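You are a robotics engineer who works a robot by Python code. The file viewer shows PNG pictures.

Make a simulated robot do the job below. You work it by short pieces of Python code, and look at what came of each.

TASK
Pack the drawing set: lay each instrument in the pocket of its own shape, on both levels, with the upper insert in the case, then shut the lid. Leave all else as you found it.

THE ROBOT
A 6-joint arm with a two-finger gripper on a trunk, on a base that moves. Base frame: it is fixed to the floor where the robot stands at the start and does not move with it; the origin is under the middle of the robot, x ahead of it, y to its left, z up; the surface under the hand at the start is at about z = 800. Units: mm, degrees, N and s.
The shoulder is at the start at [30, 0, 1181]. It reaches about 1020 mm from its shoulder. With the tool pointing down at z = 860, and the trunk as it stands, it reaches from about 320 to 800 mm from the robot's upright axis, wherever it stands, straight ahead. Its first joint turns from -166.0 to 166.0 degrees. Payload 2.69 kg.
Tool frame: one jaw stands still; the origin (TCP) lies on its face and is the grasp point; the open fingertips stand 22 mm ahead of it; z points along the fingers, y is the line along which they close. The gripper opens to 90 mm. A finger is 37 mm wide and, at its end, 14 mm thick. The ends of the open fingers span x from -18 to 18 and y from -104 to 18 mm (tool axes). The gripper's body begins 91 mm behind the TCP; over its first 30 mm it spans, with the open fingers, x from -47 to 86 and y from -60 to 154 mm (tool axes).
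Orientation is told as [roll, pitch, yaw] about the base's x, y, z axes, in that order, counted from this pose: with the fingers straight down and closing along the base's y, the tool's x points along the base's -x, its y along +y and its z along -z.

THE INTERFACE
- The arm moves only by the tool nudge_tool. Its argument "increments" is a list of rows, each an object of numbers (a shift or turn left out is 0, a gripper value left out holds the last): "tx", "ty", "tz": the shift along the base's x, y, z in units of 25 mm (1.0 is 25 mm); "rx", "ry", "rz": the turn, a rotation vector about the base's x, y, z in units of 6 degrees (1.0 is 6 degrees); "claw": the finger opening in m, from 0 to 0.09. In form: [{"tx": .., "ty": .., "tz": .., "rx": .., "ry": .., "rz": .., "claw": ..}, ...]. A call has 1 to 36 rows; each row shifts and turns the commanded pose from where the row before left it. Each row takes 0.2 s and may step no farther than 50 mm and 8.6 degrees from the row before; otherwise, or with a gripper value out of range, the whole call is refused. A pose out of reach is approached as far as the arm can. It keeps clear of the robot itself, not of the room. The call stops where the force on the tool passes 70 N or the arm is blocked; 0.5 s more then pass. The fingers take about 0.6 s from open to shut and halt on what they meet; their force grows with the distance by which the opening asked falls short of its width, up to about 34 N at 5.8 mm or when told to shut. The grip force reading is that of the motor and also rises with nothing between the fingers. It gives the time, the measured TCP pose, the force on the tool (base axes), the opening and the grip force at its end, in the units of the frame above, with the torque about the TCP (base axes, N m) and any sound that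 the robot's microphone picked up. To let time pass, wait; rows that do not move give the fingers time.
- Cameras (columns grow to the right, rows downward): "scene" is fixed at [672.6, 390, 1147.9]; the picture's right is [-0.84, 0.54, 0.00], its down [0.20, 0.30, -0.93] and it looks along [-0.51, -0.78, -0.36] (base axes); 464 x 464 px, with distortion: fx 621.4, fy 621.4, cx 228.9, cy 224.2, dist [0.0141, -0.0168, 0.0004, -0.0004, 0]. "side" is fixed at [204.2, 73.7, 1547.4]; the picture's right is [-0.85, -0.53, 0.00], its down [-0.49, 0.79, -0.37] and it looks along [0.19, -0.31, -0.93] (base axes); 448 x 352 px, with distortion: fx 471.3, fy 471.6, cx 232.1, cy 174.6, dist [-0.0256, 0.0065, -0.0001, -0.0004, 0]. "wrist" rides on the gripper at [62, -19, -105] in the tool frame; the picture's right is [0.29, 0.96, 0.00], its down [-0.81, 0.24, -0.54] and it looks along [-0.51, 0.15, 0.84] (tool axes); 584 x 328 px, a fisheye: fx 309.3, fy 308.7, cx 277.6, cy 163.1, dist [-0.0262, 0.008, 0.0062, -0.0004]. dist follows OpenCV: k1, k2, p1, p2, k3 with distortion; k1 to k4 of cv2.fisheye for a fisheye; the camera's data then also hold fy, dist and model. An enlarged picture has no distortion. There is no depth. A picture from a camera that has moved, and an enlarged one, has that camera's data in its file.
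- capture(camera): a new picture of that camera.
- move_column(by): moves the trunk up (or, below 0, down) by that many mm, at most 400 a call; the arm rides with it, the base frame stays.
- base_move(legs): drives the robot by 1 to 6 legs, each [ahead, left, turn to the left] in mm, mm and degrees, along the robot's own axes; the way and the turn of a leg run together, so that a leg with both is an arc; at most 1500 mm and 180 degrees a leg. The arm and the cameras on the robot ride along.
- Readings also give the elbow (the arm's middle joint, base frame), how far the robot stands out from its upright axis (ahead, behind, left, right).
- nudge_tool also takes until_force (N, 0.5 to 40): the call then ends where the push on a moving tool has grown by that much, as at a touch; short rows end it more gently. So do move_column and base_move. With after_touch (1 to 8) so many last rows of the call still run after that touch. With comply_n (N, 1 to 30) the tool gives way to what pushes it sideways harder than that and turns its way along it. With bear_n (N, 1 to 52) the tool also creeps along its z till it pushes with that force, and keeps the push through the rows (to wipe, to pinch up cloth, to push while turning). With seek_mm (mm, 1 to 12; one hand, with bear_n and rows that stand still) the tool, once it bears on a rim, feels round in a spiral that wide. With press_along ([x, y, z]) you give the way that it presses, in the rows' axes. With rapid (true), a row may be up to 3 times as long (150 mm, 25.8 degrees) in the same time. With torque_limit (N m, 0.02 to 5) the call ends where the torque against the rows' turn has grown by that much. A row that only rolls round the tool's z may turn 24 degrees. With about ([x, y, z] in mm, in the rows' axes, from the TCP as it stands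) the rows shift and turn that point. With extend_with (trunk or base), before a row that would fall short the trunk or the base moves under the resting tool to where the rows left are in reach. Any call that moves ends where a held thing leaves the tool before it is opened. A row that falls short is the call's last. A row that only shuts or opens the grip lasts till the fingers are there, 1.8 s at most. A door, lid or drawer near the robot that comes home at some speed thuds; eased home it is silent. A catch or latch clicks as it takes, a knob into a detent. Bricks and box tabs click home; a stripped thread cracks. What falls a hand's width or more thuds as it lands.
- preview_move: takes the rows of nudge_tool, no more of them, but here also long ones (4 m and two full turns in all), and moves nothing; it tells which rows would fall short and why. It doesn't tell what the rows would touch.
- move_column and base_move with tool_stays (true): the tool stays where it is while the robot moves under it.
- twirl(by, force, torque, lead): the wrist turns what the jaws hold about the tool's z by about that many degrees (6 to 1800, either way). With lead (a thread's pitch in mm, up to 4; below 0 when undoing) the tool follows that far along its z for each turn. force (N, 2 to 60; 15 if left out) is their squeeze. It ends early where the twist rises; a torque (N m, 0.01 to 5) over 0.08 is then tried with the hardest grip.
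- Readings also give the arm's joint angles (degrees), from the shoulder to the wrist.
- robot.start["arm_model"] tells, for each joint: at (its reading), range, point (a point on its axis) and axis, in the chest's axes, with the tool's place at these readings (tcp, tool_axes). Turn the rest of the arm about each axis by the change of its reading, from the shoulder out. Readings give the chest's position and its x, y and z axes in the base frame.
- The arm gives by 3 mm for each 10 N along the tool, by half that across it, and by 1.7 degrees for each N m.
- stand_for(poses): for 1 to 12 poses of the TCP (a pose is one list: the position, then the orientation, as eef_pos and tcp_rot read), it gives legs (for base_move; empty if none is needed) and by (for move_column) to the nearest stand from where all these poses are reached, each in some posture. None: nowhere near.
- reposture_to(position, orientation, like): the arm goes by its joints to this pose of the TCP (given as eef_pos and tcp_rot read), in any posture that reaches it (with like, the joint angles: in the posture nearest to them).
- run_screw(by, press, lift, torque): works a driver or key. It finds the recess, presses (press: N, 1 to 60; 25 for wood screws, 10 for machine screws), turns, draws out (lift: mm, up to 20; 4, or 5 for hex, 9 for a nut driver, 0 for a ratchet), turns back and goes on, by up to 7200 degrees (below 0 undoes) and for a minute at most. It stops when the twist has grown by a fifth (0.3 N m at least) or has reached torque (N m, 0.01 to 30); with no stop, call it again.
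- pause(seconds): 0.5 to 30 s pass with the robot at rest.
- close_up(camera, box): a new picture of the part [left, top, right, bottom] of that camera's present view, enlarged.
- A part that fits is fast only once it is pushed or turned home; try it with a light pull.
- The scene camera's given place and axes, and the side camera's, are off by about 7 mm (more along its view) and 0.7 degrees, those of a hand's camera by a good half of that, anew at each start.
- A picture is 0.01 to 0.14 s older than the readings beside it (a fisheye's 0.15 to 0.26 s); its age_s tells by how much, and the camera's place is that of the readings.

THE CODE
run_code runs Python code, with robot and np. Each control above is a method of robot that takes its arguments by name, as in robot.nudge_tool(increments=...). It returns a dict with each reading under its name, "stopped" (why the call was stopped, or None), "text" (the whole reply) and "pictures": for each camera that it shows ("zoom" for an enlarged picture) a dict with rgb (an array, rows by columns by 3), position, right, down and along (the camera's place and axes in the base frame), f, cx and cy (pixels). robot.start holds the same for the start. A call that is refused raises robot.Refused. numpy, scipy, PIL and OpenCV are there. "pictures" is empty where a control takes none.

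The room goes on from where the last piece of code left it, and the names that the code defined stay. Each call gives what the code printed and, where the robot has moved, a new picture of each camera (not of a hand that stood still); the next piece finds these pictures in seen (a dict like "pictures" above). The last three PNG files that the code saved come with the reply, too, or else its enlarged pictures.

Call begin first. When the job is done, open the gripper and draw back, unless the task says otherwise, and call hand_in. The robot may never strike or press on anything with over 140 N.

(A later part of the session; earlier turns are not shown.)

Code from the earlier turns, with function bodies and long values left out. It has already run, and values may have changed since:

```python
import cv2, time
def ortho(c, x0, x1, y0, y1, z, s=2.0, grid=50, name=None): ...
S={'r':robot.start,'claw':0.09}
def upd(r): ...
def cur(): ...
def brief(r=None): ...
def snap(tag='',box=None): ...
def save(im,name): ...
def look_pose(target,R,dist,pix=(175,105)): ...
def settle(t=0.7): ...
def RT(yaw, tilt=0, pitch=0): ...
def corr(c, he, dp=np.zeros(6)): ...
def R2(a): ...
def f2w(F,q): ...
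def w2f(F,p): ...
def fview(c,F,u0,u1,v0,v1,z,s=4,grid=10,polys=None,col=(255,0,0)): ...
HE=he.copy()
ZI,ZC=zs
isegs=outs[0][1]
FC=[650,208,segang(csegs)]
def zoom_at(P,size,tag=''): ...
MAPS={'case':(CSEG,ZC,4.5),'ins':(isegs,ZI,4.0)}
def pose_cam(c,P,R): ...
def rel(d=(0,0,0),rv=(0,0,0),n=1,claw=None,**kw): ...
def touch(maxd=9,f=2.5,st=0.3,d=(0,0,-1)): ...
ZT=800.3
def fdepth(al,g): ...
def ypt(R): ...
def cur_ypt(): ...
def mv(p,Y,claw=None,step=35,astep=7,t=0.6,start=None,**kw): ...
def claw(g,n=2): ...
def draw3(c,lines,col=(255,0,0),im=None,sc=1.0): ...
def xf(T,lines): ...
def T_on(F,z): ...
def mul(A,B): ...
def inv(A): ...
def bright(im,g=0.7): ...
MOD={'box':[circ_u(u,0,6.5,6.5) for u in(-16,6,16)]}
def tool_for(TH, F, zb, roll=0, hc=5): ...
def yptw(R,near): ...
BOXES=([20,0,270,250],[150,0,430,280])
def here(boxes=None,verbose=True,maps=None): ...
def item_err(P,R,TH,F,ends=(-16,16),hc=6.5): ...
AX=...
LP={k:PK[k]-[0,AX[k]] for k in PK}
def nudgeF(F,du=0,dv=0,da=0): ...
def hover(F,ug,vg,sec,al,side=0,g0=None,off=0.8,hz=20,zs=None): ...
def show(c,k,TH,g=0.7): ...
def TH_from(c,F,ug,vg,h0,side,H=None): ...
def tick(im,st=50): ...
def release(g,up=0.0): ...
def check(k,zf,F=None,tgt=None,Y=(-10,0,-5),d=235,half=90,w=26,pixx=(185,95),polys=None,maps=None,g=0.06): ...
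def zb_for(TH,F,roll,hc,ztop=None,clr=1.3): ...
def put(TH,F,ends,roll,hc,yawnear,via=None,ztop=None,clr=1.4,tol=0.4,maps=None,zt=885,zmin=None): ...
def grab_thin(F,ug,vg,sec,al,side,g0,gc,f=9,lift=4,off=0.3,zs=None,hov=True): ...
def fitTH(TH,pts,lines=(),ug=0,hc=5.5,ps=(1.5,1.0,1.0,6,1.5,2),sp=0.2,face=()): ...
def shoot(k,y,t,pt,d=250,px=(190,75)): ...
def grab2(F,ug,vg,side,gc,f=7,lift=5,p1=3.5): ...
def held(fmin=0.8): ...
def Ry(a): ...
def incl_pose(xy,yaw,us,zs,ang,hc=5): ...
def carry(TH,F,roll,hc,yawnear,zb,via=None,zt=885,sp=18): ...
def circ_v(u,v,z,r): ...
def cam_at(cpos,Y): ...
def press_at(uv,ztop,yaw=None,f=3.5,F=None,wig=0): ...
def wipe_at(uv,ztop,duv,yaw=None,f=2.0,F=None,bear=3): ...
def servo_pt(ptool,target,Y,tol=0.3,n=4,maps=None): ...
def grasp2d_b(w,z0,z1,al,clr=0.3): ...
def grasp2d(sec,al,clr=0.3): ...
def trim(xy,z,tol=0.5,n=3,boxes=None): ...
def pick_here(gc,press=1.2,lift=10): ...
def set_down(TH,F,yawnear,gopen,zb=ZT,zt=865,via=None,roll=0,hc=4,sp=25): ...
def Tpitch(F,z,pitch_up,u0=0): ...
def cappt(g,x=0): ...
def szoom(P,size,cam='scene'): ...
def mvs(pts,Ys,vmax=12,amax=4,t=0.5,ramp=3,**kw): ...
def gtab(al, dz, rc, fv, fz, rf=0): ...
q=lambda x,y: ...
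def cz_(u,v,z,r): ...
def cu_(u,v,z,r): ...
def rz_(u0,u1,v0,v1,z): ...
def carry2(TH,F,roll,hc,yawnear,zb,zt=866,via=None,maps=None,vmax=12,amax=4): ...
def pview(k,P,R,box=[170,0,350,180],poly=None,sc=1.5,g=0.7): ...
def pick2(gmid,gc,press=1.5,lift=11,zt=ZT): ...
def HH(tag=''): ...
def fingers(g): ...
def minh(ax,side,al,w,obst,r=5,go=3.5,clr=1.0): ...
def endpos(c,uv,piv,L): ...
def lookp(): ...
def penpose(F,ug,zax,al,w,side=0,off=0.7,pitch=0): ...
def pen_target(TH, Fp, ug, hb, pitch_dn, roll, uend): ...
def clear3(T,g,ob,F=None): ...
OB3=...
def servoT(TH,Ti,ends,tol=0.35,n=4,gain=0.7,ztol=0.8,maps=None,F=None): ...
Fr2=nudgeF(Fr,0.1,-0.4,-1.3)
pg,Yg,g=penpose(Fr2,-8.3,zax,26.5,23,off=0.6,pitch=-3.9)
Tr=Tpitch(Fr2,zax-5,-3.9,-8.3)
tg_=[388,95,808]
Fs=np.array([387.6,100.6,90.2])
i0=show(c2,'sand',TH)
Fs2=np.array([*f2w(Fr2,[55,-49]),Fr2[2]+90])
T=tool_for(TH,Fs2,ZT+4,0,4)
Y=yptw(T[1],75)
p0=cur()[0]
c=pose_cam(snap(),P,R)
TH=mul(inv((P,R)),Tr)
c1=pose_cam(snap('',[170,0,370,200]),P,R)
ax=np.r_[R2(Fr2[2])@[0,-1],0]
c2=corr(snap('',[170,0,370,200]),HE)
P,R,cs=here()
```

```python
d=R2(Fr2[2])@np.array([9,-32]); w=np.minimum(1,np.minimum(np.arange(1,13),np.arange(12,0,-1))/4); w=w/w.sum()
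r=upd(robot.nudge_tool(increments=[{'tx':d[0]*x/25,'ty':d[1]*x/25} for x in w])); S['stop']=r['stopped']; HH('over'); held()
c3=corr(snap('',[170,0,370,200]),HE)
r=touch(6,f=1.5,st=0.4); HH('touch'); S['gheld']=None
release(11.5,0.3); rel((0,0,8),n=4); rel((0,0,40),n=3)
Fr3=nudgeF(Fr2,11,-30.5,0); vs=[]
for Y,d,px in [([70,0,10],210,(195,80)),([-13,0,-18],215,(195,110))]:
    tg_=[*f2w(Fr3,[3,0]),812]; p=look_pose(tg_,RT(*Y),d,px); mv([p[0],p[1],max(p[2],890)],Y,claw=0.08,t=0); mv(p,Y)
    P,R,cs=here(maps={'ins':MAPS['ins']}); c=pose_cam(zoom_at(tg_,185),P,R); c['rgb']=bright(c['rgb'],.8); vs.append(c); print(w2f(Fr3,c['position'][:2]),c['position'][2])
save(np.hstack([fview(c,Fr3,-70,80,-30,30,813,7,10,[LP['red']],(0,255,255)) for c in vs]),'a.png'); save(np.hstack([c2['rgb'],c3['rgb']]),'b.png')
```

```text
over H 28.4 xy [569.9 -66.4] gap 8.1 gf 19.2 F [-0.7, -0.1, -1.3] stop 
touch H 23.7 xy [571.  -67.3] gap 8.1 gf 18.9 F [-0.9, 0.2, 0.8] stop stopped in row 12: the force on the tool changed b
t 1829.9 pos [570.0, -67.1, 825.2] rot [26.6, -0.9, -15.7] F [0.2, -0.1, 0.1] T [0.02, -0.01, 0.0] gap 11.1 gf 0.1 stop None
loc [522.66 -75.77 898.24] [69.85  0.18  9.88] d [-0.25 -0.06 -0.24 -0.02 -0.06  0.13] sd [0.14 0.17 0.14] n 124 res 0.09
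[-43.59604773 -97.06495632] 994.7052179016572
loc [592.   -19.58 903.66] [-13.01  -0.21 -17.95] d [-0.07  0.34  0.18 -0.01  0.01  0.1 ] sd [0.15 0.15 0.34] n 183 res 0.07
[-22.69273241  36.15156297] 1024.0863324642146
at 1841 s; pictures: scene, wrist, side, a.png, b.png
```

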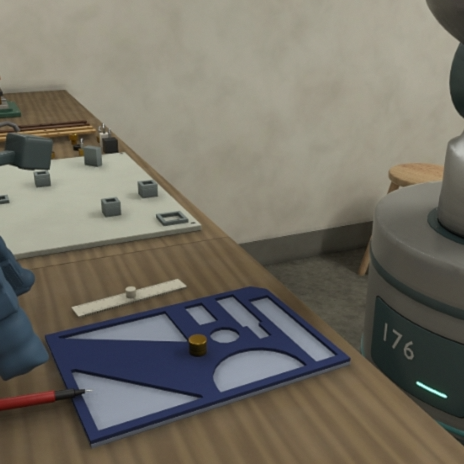

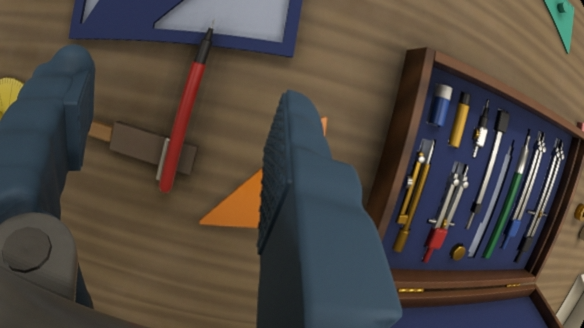

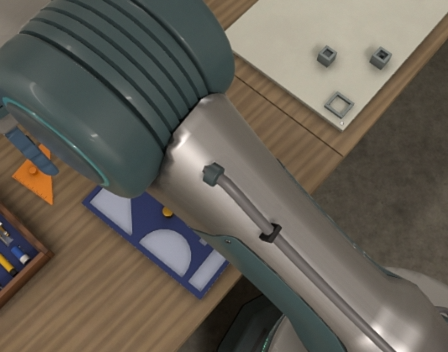

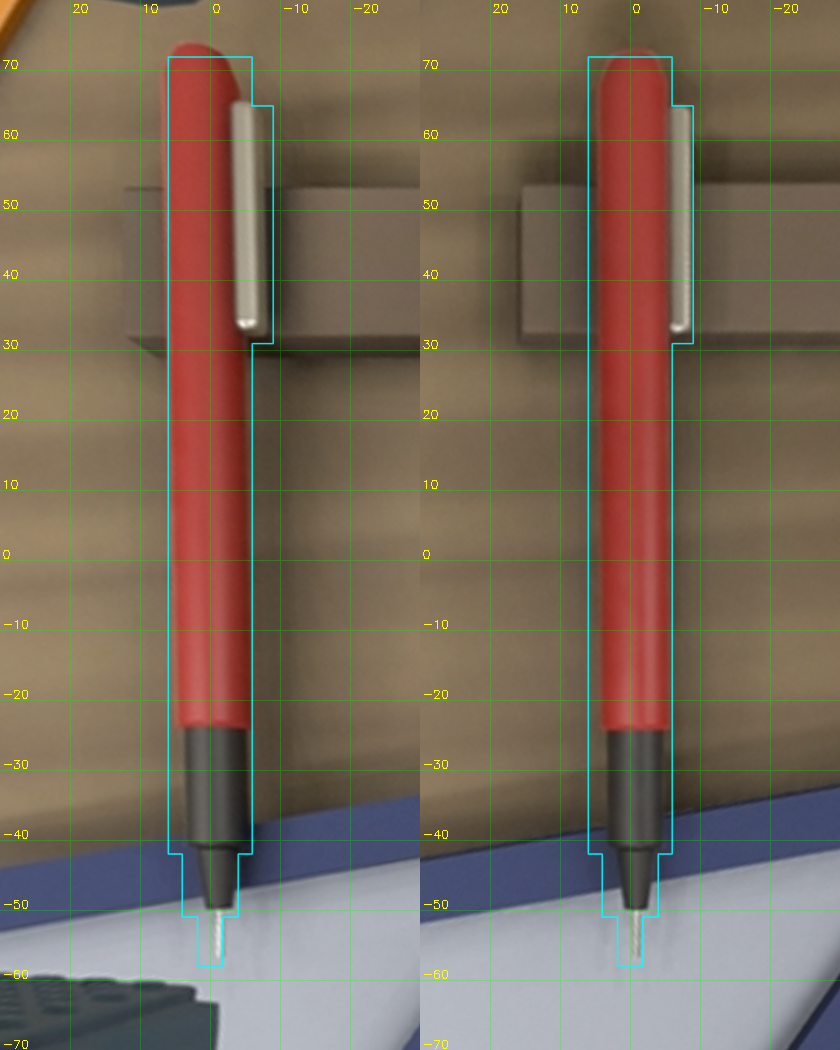

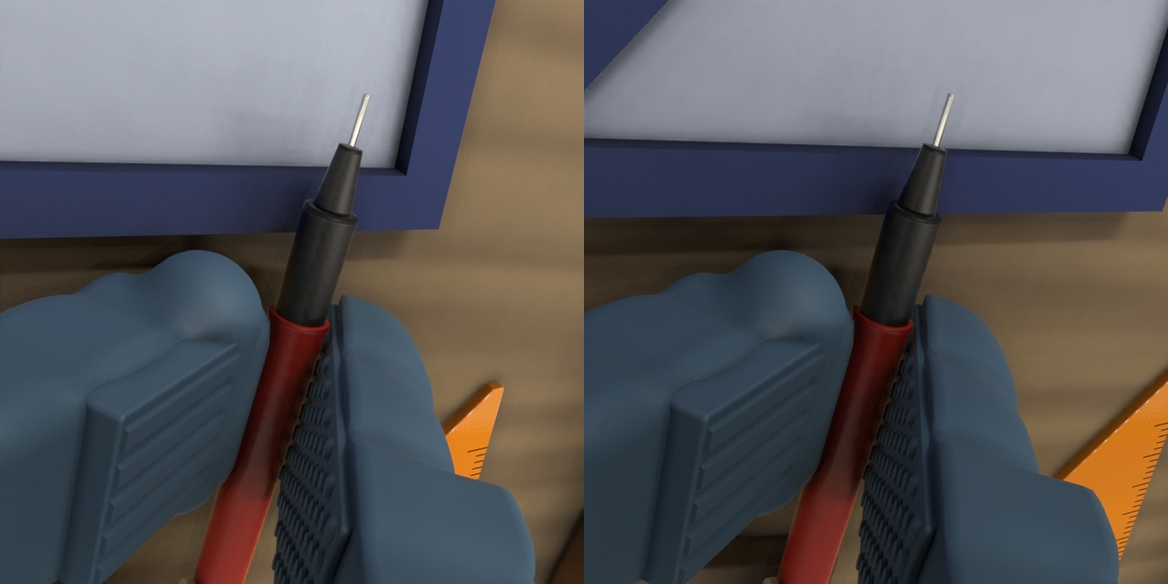

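```python
Fr4=nudgeF(Fr3,0.7,-0.45,0.5); zax=813.2; ugp=-11
pg,Yg,g=penpose(Fr4,ugp,zax,20,14,off=0.4,pitch=1.5); print(pg,Yg,g,pg[2]-ZT-np.array(fdepth(20,13.5)))
Tr=Tpitch(Fr4,zax-5,1.5,ugp); IM={'ins':MAPS['ins']}
mv([pg[0],pg[1],875],Yg,claw=0.0135); mv(pg+[0,0,20],Yg,step=12)
P,R=servo_pt(np.zeros(3),pg+[0,0,12],Yg,tol=0.4,n=2,maps=IM)
r=rel((0,0,-10),n=10,until_force=2); print(r['stopped']); r=touch(4,f=1.6); settle(0.5); P,R,cs=here(maps=IM); print(np.round(P-pg,1),w2f(Fr4,P[:2])-w2f(Fr4,pg[:2]))
c=pose_cam(snap('',[170,0,370,200]),P,R); save(draw3(dict(c,rgb=bright(c['rgb'],.7)),xf(Tr,MOD['red'])),'a.png')
```

```text
[570.24690429 -65.33437273 822.04899238] [np.float64(-15.4), 20, 1.5] 9.643548715311958 [1.07575472 1.81185137]
  pt err [0.23 0.38 0.01] (103, 0.11)
None
loc [570.43 -65.36 821.46] [-15.13  20.05   1.66] d [ 0.17 -0.04 -0.77 -0.05 -0.02  0.21] sd [0.03 0.04 0.09] n 105 res 0.08
[ 0.2 -0.  -0.6] [0.18055384 0.02634628]
at 1853 s; pictures: scene, wrist, side, a.png
```

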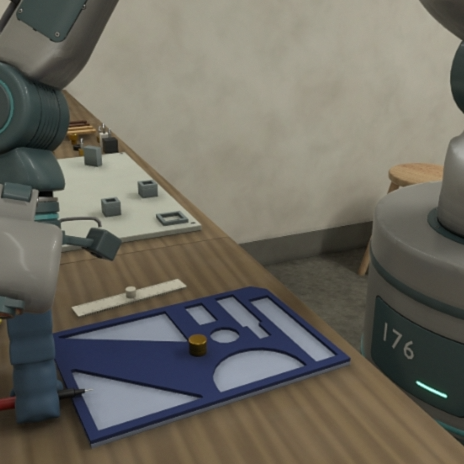

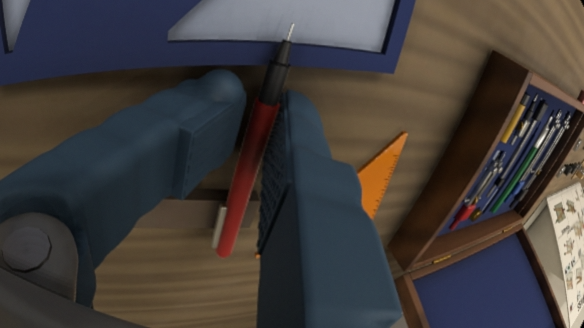

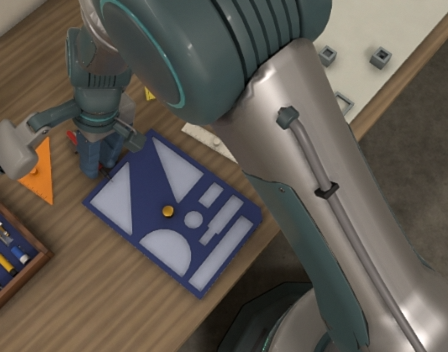

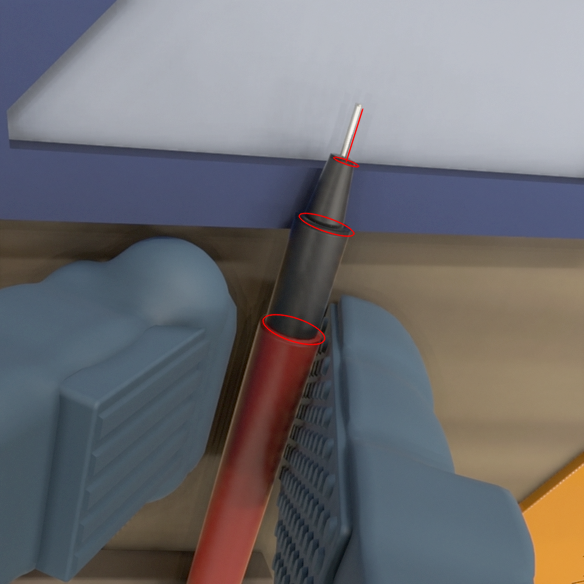

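```python
rel((0,0,0.8),n=1); upd(robot.nudge_tool(increments=[{'claw':0.0105},{},{'claw':0.0074},{},{},{}])); HH('shut')
P,R,cs=here(maps=IM); TH=mul(inv((P,R)),Tr)
r=rel((0,0,12),n=6); settle(0.5); HH('lift'); S['gheld']=S['r']['finger_gap']; S['stop']=r['stopped']; held()
MOD['red']=MOD['red'][:5]+[np.array([[32.5,-6.6,6],[63.5,-6.6,6]]),np.array([[60,0,5],[70.9,0,5]])]
c2=corr(snap('',[210,10,330,130]),HE); c3=corr(snap('',[170,160,290,280]),HE)
save(cv2.resize(show(c2,'red',TH),None,fx=1.5,fy=1.5,interpolation=cv2.INTER_CUBIC),'a.png'); save(cv2.resize(show(c3,'red',TH),None,fx=1.5,fy=1.5,interpolation=cv2.INTER_CUBIC),'b.png')
print([np.round(TH[1]@np.array([u,0,5.])+TH[0],2) for u in (-57,-11,70)])
```

```text
shut H 22.3 xy [570.4 -67.1] gap 9.2 gf 19.0 F [-0.7, 0.1, 1.4] stop 
loc [570.56 -65.4  822.43] [-15.65  20.11   1.78] d [ 0.13  1.66 -0.16  0.12 -0.01  0.11] sd [0.03 0.04 0.09] n 102 res 0.12
lift H 33.8 xy [570.1 -66.3] gap 9.2 gf 18.9 F [0.1, 0.0, -0.4] stop 
[array([46.49, -5.67,  7.5 ]), array([ 0.5 , -5.56,  7.79]), array([-80.5 ,  -5.37,   8.29])]
at 1857 s; pictures: scene, wrist, side, a.png, b.png
```

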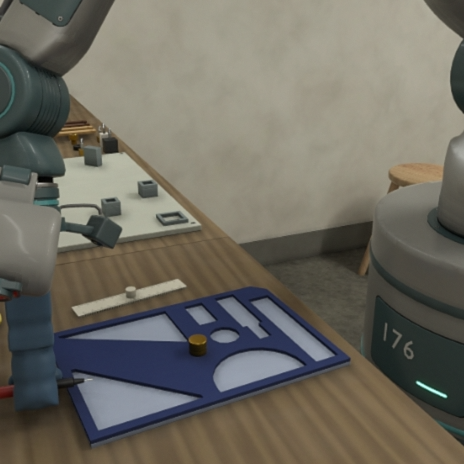

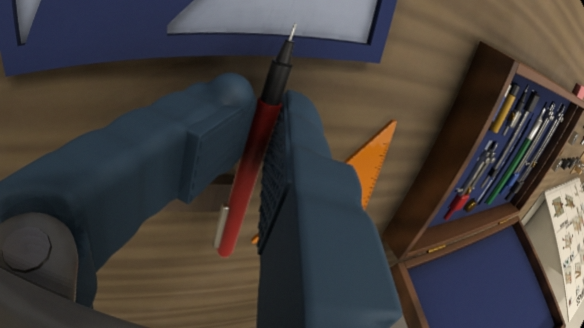

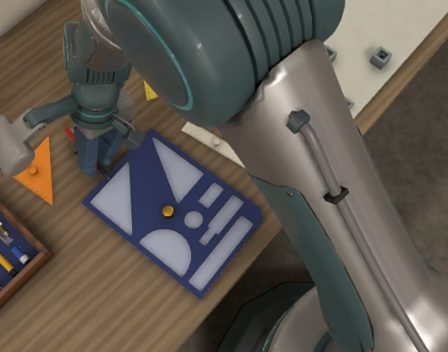

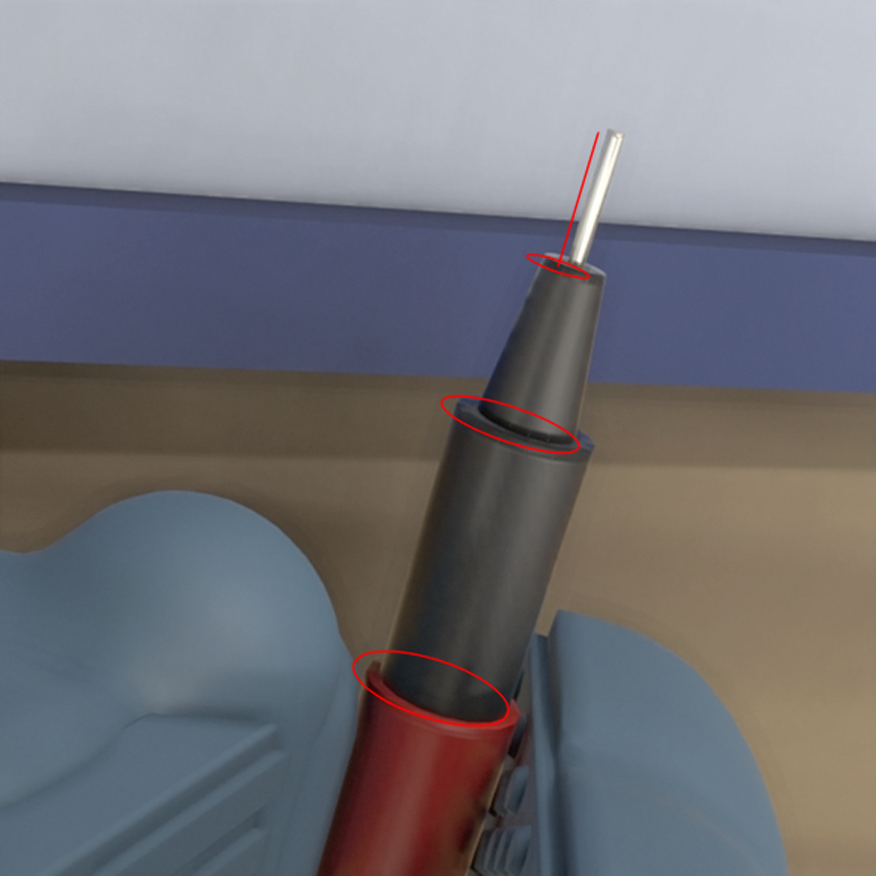

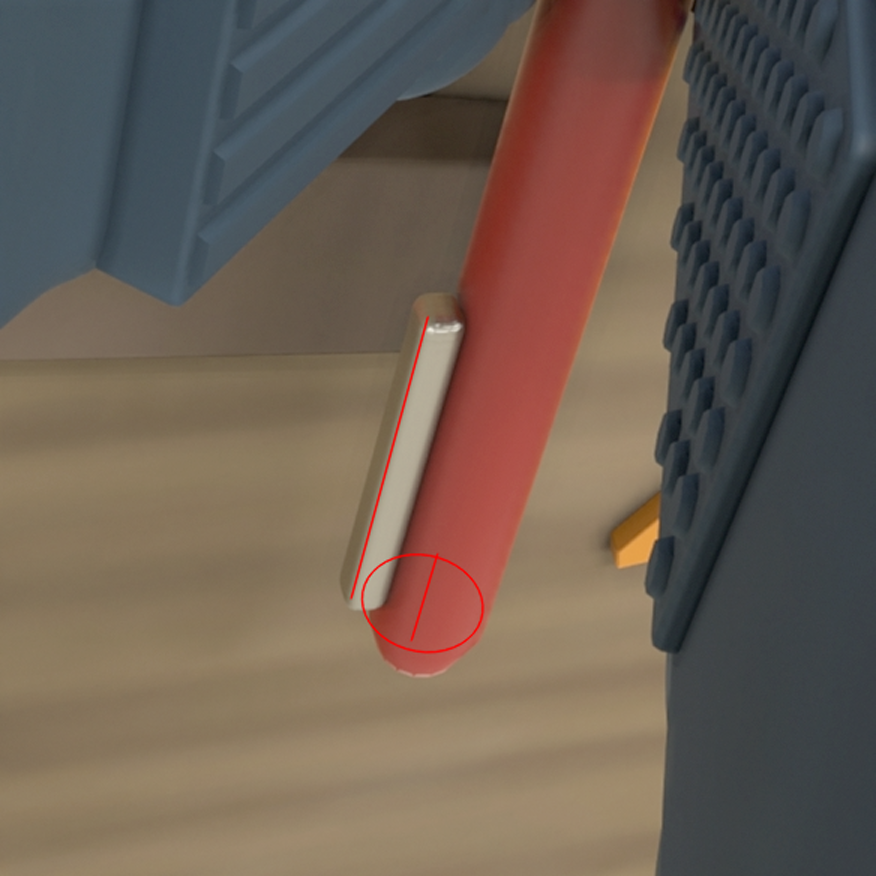

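```python
pts=[(c2,q(617,132),(-57,0,5)),(c2,q(443,693),(-24.4,0,5)),(c2,q(525,430),(-41.1,0,5))]
lines=[(c3,q(431,612),(0,0,5),(70,0,5)),(c3,q(530,260),(0,0,5),(70,0,5))]
TH2=fitTH(TH,pts,lines,ug=-11,hc=5,ps=(1.5,0.9,0.7,0.1,0.7,1.5),sp=0.2,face=[((-22,0,5),-4.9),((4,0,5),-4.9)])
print([np.round(TH2[1]@np.array([u,0,5.])+TH2[0],2) for u in (-57,-11,70)]); TH=TH2
OB4=OB3+[(-57,70,24.5,32.8,6)]
Fp=np.array([*f2w(FC,[0,AX['red']]),FC[2]])
for roll in (-8,-5,-3,0):
  for hb in (12,13):
    Ti,T=pen_target(TH,Fp,-11,hb,9.5,roll,68); print(roll,hb,np.round(ypt(T[1]),1),clear3(T,9.6,OB4),clear3(T,12,OB4),'end bottom',round((Ti[1]@[66,0,0]+Ti[0])[2]-ZC,1))
```

```text
fit [-0.19  0.45  0.85  0.    0.1  -0.11] sd [0.17 0.24 0.5  0.1  0.67 0.34] res [-0.15  0.16  0.01 -0.09 -0.03 -0.16 -0.31  0.36  0.04  0.04]
[array([46.69, -4.85,  6.81]), array([ 0.69, -4.85,  7.14]), array([-80.31,  -4.84,   7.73])]
-8 12 [-9.7 12.1 -9.1] (-2.8, [4.0, 24.0]) (-2.8, [4.0, 24.0]) end bottom -0.6
-8 13 [-9.7 12.1 -9.1] (-1.8, [4.0, 24.0]) (-1.8, [4.0, 24.0]) end bottom 0.4
-5 12 [-9.7 15.1 -9.1] (-1.9, [4.0, 25.0]) (-1.9, [4.0, 25.0]) end bottom -0.6
-5 13 [-9.7 15.1 -9.1] (-0.9, [4.0, 25.0]) (-0.9, [4.0, 25.0]) end bottom 0.4
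-3 12 [-9.7 17.1 -9.1] (-1.5, [4.0, 24.0]) (-1.5, [4.0, 24.0]) end bottom -0.6
-3 13 [-9.7 17.1 -9.1] (-0.5, [4.0, 24.0]) (-0.5, [4.0, 24.0]) end bottom 0.4
0 12 [-9.7 20.1 -9.1] (-0.9, [4.0, 24.0]) (-0.9, [4.0, 24.0]) end bottom -0.6
0 13 [-9.7 20.1 -9.1] (0.1, [4.0, 24.0]) (0.1, [4.0, 24.0]) end bottom 0.4
at 1857 s; pictures: none, as the robot has not moved
```

```python
Ti,T=pen_target(TH,Fp,-11,13.3,10.5,1,68); Yp=yptw(T[1],-10); p0=cur()[0]; print(T[0],Yp,clear3(T,9.6,OB4),clear3(T,12,OB4),(Ti[1]@[66,0,0]+Ti[0])[2]-ZC)
CM={'case':MAPS['case']}
mvs([[p0[0],p0[1],880],[*T[0][:2],880],T[0]+[0,0,16]],[cur_ypt(),Yp,Yp]); held(); brief()
P,R,cs=here(maps=CM); mv(T[0]+[0,0,5],Yp,start=(P,R),step=4,until_force=3); held()
P,R,e=servoT(TH,(Ti[0]+[0,0,5],Ti[1]),(-50,68),tol=0.45,n=3,ztol=1.2,maps=CM)
save(np.hstack([pview('red',P,R,[200,10,330,140],sc=1),pview('red',P,R,[160,150,300,290],sc=1)]),'a.png')
```

```text
[643.63743304 217.84960295 838.17346161] [ -9.75424837  21.07101079 -10.11329163] (0.4, [4.0, 24.0]) (0.1, [4.0, -20.0]) -0.6476612282905307
t 1865.6 pos [643.7, 218.8, 854.8] rot [21.1, 10.0, -9.7] F [0.4, -1.0, -0.1] T [-0.02, -0.03, 0.01] gap 9.2 gf 19.1 stop None
loc [642.06 219.02 854.08] [-10.09  21.1  -10.03] d [-1.12  0.71  0.17 -0.05  0.04 -0.4 ] sd [0.08 0.04 0.05] n 197 res 0.13
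  err [[-0.5, -0.67, 0.65], [-0.5, -0.33, 0.61]] rv [ 0.07 -0.03 -0.18] (194, 0.14)
  err [[-0.01, -0.77, 0.14], [-0.02, -0.42, 0.08]] rv [ 0.06 -0.04 -0.18] (193, 0.13)
  err [[-0.1, 0.43, -0.38], [-0.09, 0.76, -0.35]] rv [ 0.06  0.   -0.17] (196, 0.14)
  err [[-0.09, 0.44, -0.37], [-0.09, 0.77, -0.36]] rv [ 0.06 -0.   -0.17] (194, 0.12)
at 1871 s; pictures: scene, wrist, side, a.png
```

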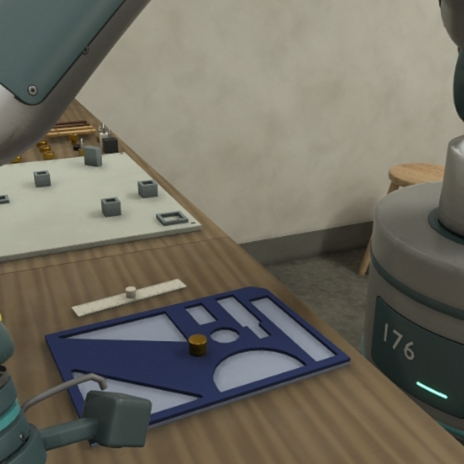

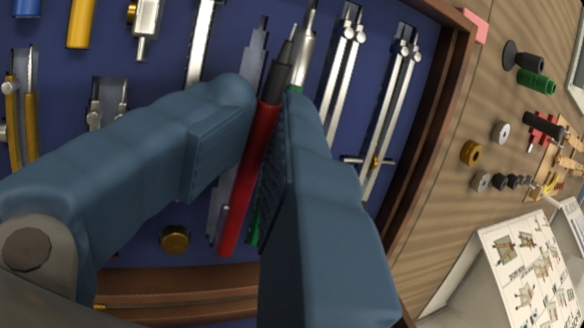

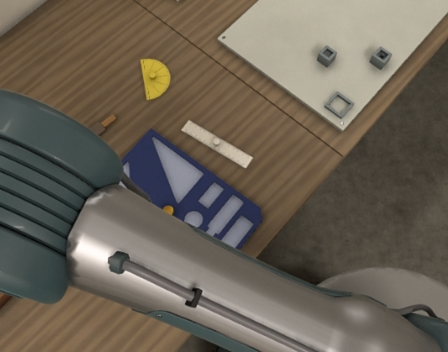

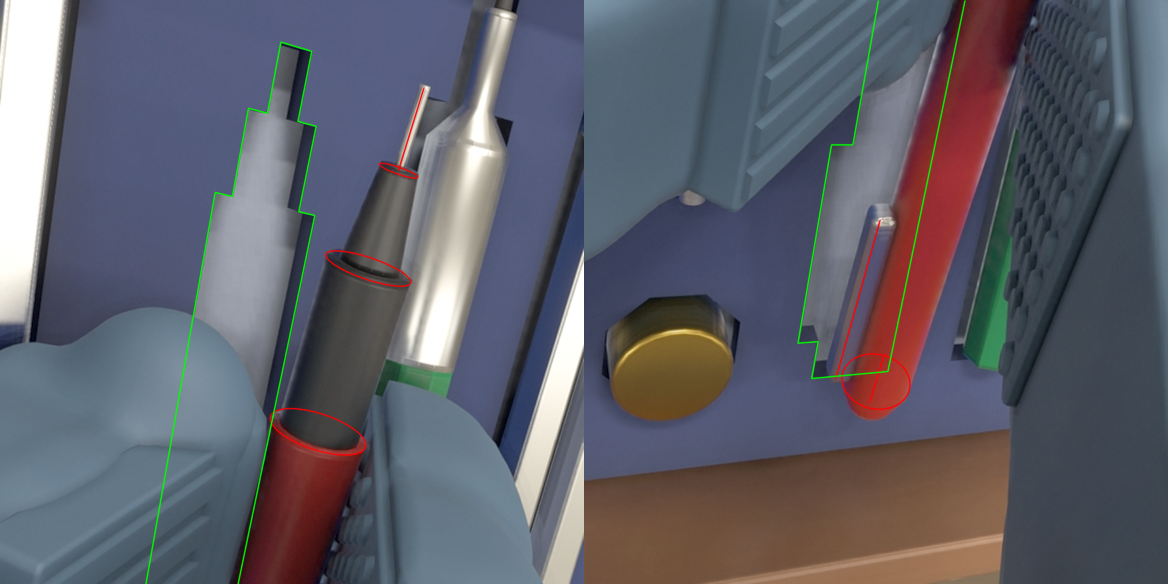

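```python
r=rel((0,0,-4.4),n=10,until_force=2); print(r['stopped']); settle(0.5); held()
P,R,e=servoT(TH,Ti,(-50,68),tol=0.5,n=4,ztol=1.0,gain=0.6,maps=CM); brief()
if np.abs(e[:,:2]).max()<0.8:
    S['gheld']=None; S['stop']=None
    release(11.8,0.0); rel((0,0,7),n=3); rel((0,0,40),n=3); settle(0.5)
    c,im=check('red',ZC+1,Y=(-10,0,-18),d=220,pixx=(195,105),maps=CM)
    save(c['rgb'],'a.png'); save(fview(c,Fp,-68,80,-15,15,ZC+1,6.5,5,[LP['red']],(0,255,255)),'b.png')
```

```text
None
  err [[0.26, 0.83, 1.39], [0.25, 1.19, 1.34]] rv [ 0.06 -0.03 -0.19] (188, 0.16)
  err [[0.3, -0.5, 0.68], [0.29, -0.15, 0.62]] rv [ 0.07 -0.04 -0.18] (186, 0.13)
t 1875.1 pos [645.3, 216.6, 839.6] rot [21.0, 10.1, -9.1] F [-0.2, -0.1, -0.5] T [-0.02, -0.03, 0.0] gap 9.2 gf 19.3 stop None
t 1876.6 pos [645.4, 215.9, 838.0] rot [21.2, 10.5, -9.1] F [0.4, -0.5, 0.0] T [0.04, -0.01, -0.02] gap 12.2 gf 0.0 stop None
at 1882 s; pictures: scene, wrist, side, a.png, b.png
```

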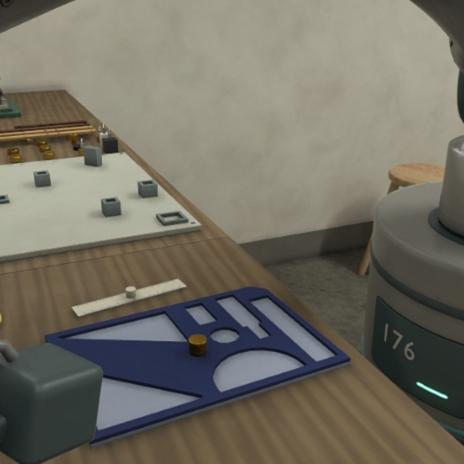

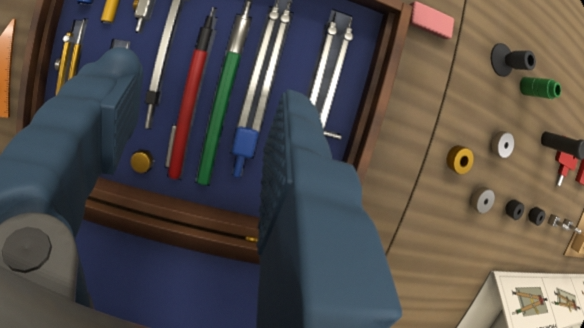

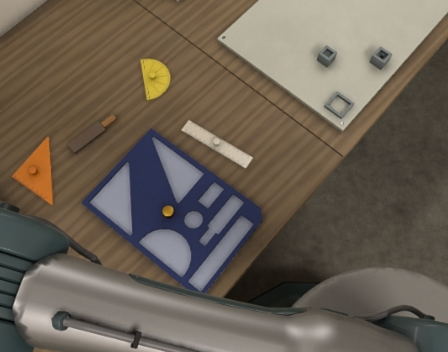

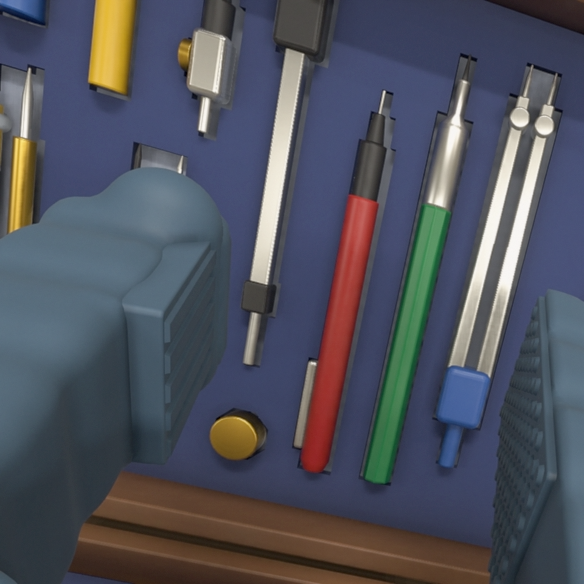

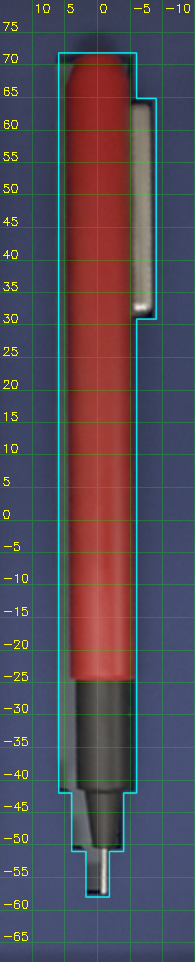

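```python
def seated_lines():
    L=[]
    for k in AX:
        L+=xf(T_on([*f2w(FC,[0,AX[k]]),FC[2]],ZC-4),MOD[k])
    L+=xf(T_on([*f2w(FC,[63.7,-20.3]),0],ZC-4),MOD['brass']); return L
print(list(MOD.keys()),list(AX.keys()))
ims=[]
Y=[75,0,12]
for tg in ([-50,-75],[35,-65],[-45,10]):
    tg_=[*f2w(FC,tg),ZC+2]; p=look_pose(tg_,RT(*Y),200,(190,90)); mv([p[0],p[1],max(p[2],900)],Y,claw=0.085,t=0); mv(p,Y)
    P,R,cs=here(maps=CM); c=pose_cam(zoom_at(tg_,115),P,R); c['rgb']=bright(c['rgb'],.75); print(np.round(w2f(FC,c['position'][:2])),c['position'][2])
    ims.append(draw3(c,seated_lines(),(255,0,255)))
for i,im in enumerate(ims): save(cv2.resize(im,None,fx=1.6,fy=1.6,interpolation=cv2.INTER_CUBIC),f'v{i}.png')
```

```text
['box', 'compass', 'dividers', 'red', 'bar', 'nib', 'tube', 'drop', 'bow', 'brass', 'eraser', 'green', 'sand'] ['compass', 'dividers', 'green', 'red', 'bar', 'nib', 'bow', 'tube', 'drop', 'box']
loc [527.49 129.49 886.81] [74.73  0.23 12.12] d [-1.28  1.46 -0.64  0.13  0.05 -0.24] sd [0.12 0.07 0.18] n 221 res 0.4
[-100. -178.] 980.2540106269871
loc [612.8  124.71 886.95] [7.426e+01 2.000e-02 1.211e+01] d [-1.24  0.17 -0.26  0.06  0.1  -0.39] sd [0.11 0.07 0.14] n 208 res 0.35
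[ -16. -168.] 980.4476338360973
loc [547.31 212.82 886.92] [7.471e+01 4.000e-02 1.208e+01] d [-0.29  1.22 -0.56  0.06  0.08 -0.37] sd [0.11 0.08 0.14] n 216 res 0.4
[-95. -92.] 980.4719857212403
at 1891 s; pictures: scene, wrist, side, v0.png, v1.png, v2.png
```

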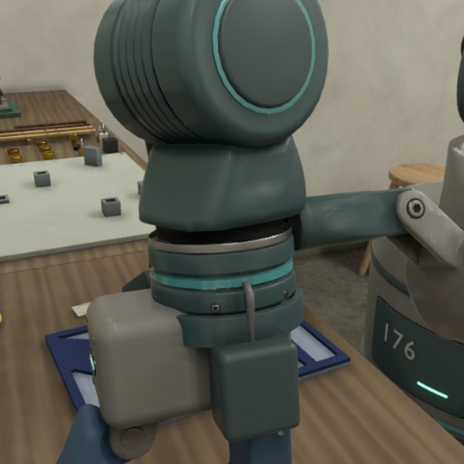

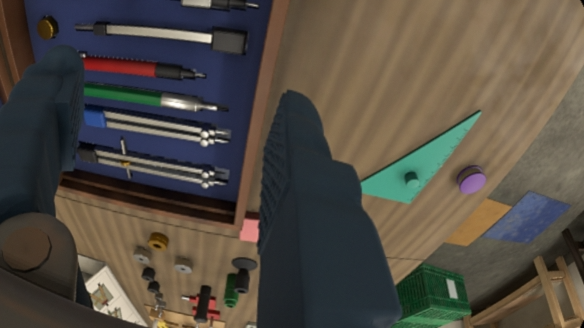

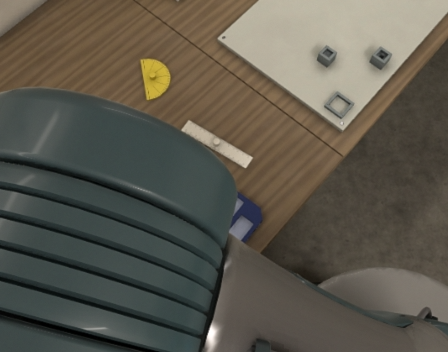

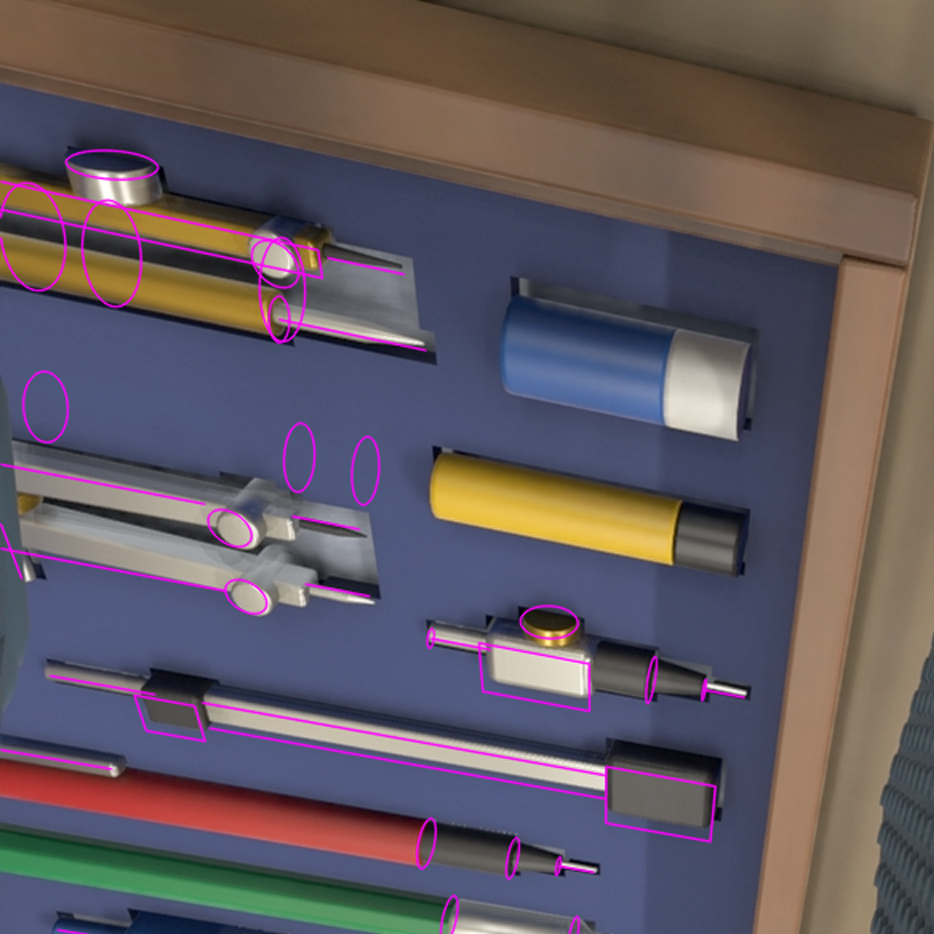

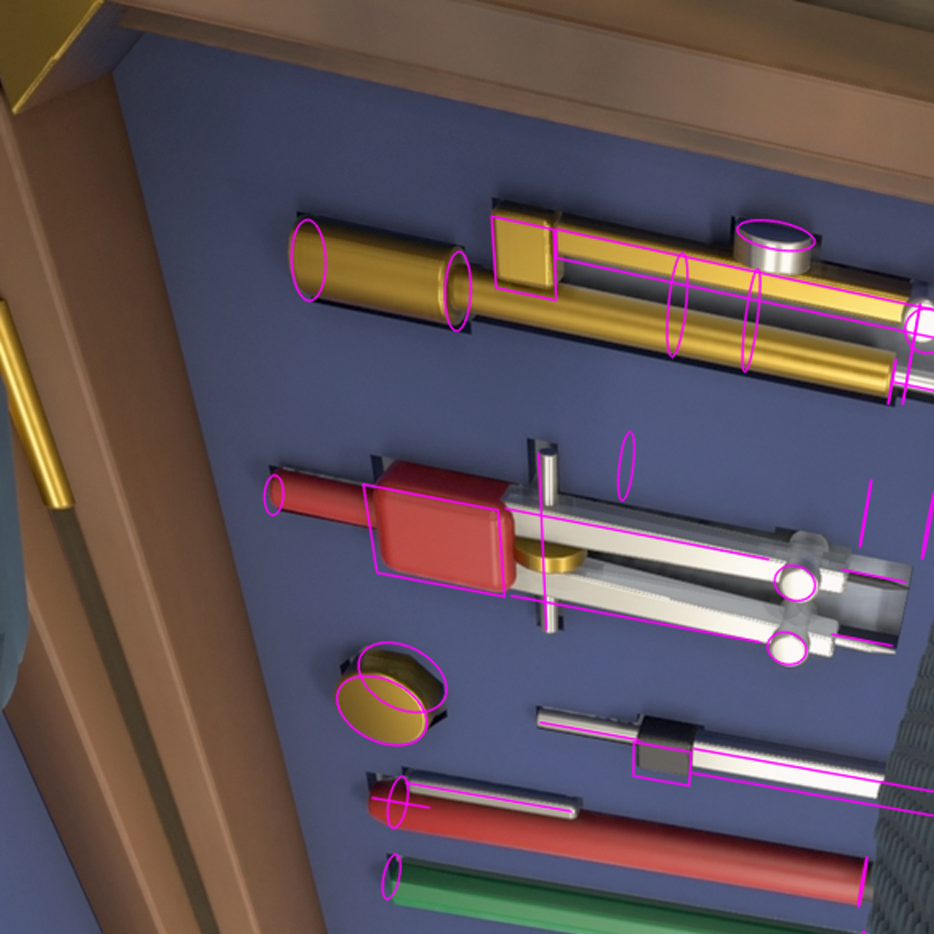

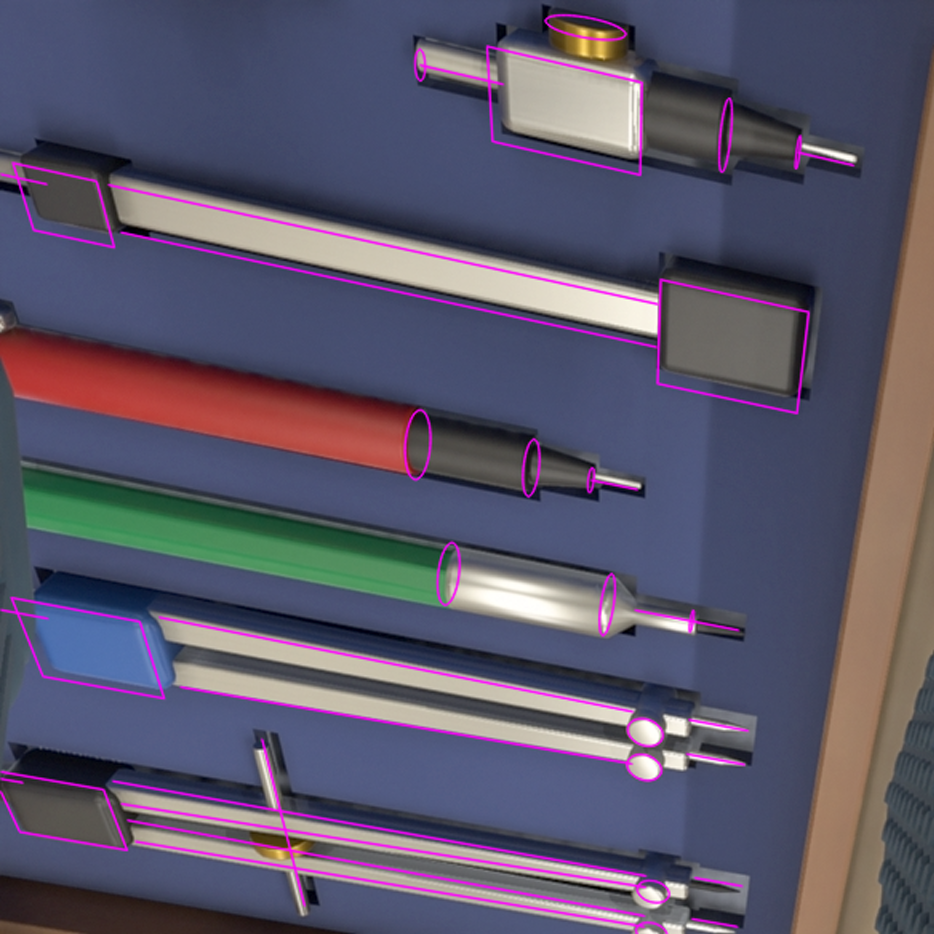

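```python
vs=[]
tg_=[*f2w(FC,[-60,-86]),ZC+2]
for Y,via in (([75,0,12],None),([-100,0,12],[-10,0,0])):
    p=look_pose(tg_,RT(*Y),190,(190,90))
    if via: mv([600,120,920],via,t=0,astep=8)
    mv([p[0],p[1],max(p[2],905)],Y,claw=0.085,t=0,astep=8); mv(p,Y)
    P,R,cs=here(maps=CM); c=pose_cam(zoom_at(tg_,75),P,R); c['rgb']=bright(c['rgb'],.75); print(np.round(w2f(FC,c['position'][:2])),c['position'][2]); vs.append(c)
pol=[LP[k]+[0,AX[k]] for k in ('tube','box')]
save(np.hstack([fview(c,FC,-88,-28,-112,-62,ZC,11,5,pol,(0,255,0)) for c in vs]),'a.png'); print(LP['tube'],LP['box'])
```

```text
loc [519.97 126.45 877.67] [74.53  0.38 11.91] d [-0.72  1.21 -0.84  0.19  0.01 -0.3 ] sd [0.15 0.09 0.19] n 176 res 0.47
[-107. -182.] 971.3584176837254
loc [630.7  147.67 877.28] [-100.24    0.24   12.05] d [-1.44  1.76 -0.96  0.03 -0.06 -0.37] sd [0.1  0.1  0.11] n 116 res 0.38
[-24.  16.] 970.8084056753684
[[-33.06641422   5.97845653]
 [-80.97734643   5.97845653]
 [-80.97734643  -5.98206701]
 [-33.06641422  -5.98206701]] [[-46.04032502   7.45896119]
 [-79.98134994   7.45896119]
 [-79.98134994  -7.4956445 ]
 [-46.04032502  -7.4956445 ]]
at 1900 s; pictures: scene, wrist, side, a.png
```

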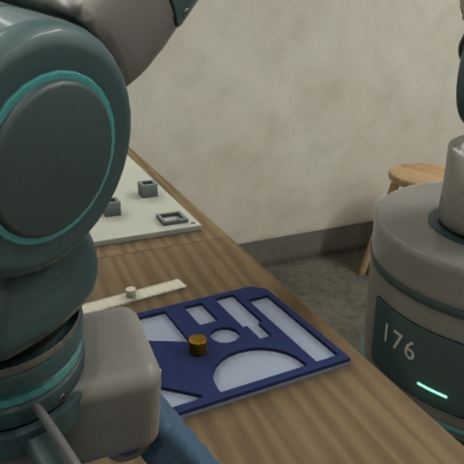

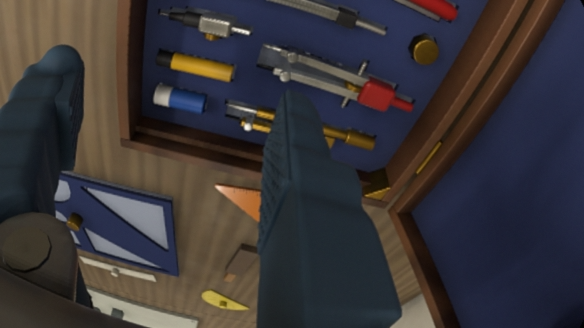

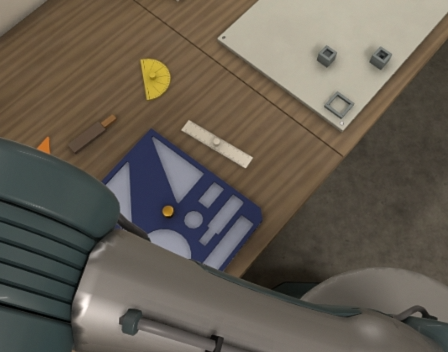

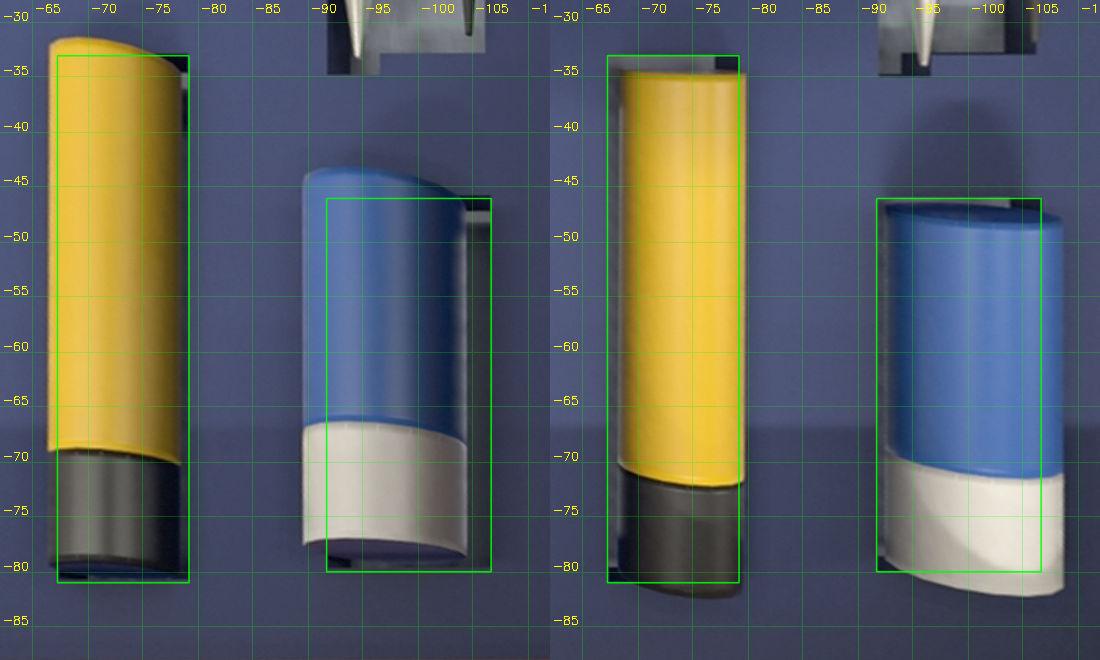

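```python
print({k:(type(v),[np.shape(x) if hasattr(x,'shape') else x for x in v]) if isinstance(v,(list,tuple)) else {a:np.shape(b) for a,b in v.items()} for k,v in MAPS.items()})
print(BOXES); print(np.round(isegs,1).tolist() if not isinstance(isegs,dict) else isegs)
```

```text
{'case': (<class 'tuple'>, [(86, 2, 2), (), 4.5]), 'ins': (<class 'tuple'>, [(21, 2, 2), (), 4.0])}
([20, 0, 270, 250], [150, 0, 430, 280])
[[[312.5, -128.6], [326.3, 7.8]], [[281.4, -120.9], [307.3, -123.5]], [[300.4, 9.3], [286.5, -127.2]], [[320.5, 13.5], [295.0, 16.1]], [[345.4, -81.3], [348.1, -54.1]], [[343.2, -151.6], [350.2, -83.2]], [[314.0, -144.3], [338.0, -146.7]], [[326.3, -81.4], [319.3, -150.6]], [[334.1, -54.0], [331.4, -80.5]], [[341.8, -48.9], [328.4, -47.5]], [[382.0, -154.4], [386.5, -110.7]], [[354.8, -146.4], [376.8, -148.6]], [[364.6, -109.2], [360.2, -152.7]], [[380.7, -104.9], [358.8, -102.8]], [[398.7, -151.9], [514.6, -163.7]], [[410.5, -90.7], [403.7, -158.2]], [[519.2, -159.5], [414.0, -84.4]], [[533.5, -7.1], [441.2, 2.2]], [[529.2, -106.8], [538.7, -14.0]], [[446.5, -3.7], [523.6, -98.4]], [[418.1, 4.6], [332.2, 13.3]]]
at 1900 s; pictures: none, as the robot has not moved
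```

```python
FN=np.array([412,-65,-95.8]); IV2=[]
mv([560,60,930],[-50,0,0],t=0,astep=8); mv([500,0,930],[-6,0,-10],t=0,astep=8)
for uv,Y in [((-45,65),[-6,0,-20]),((45,65),[-6,0,-20]),((45,-65),[-6,0,-15]),((-45,-65),[-6,0,-15])]:
    tg_=[*f2w(FN,uv),ZI]; p=look_pose(tg_,RT(*Y),230,(190,115)); mv(p,Y,claw=0.09)
    P,R,cs=here(maps=IM); c=pose_cam(zoom_at(tg_,165),P,R); IV2.append(c); IV2+= cs; print(np.round(w2f(FN,c['position'][:2])))
ims=[fview(dict(c,rgb=bright(c['rgb'],.8)),FN,-100,100,-140,140,ZI,2.1,10) for c in IV2[0::3]]
save(np.vstack([np.hstack([ims[1],ims[2]]),np.hstack([ims[0],ims[3]])]),'a.png')
```

```text
loc [483.72  29.39 915.88] [ -5.73   0.04 -19.96] d [ 0.62  0.48  0.01  0.01 -0.03  0.19] sd [0.19 0.12 0.19] n 273 res 0.07
[-86.  45.]
loc [474.83 -59.65 911.85] [ -5.74   0.08 -19.96] d [ 0.45  0.23  0.35  0.02 -0.02  0.18] sd [0.15 0.14 0.09] n 416 res 0.09
[ 4. 45.]
loc [333.75 -49.37 913.68] [ -5.8   -0.33 -15.04] d [-0.22  0.63  0.01  0.05  0.07  0.06] sd [0.09 0.16 0.11] n 356 res 0.12
[   7. -107.]
loc [345.51  43.47 915.38] [ -6.18   0.09 -14.85] d [ 0.54 -0.23 -0.34 -0.02  0.    0.15] sd [0.15 0.13 0.2 ] n 367 res 0.09
[ -86. -105.]
at 1911 s; pictures: scene, wrist, side, a.png
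```

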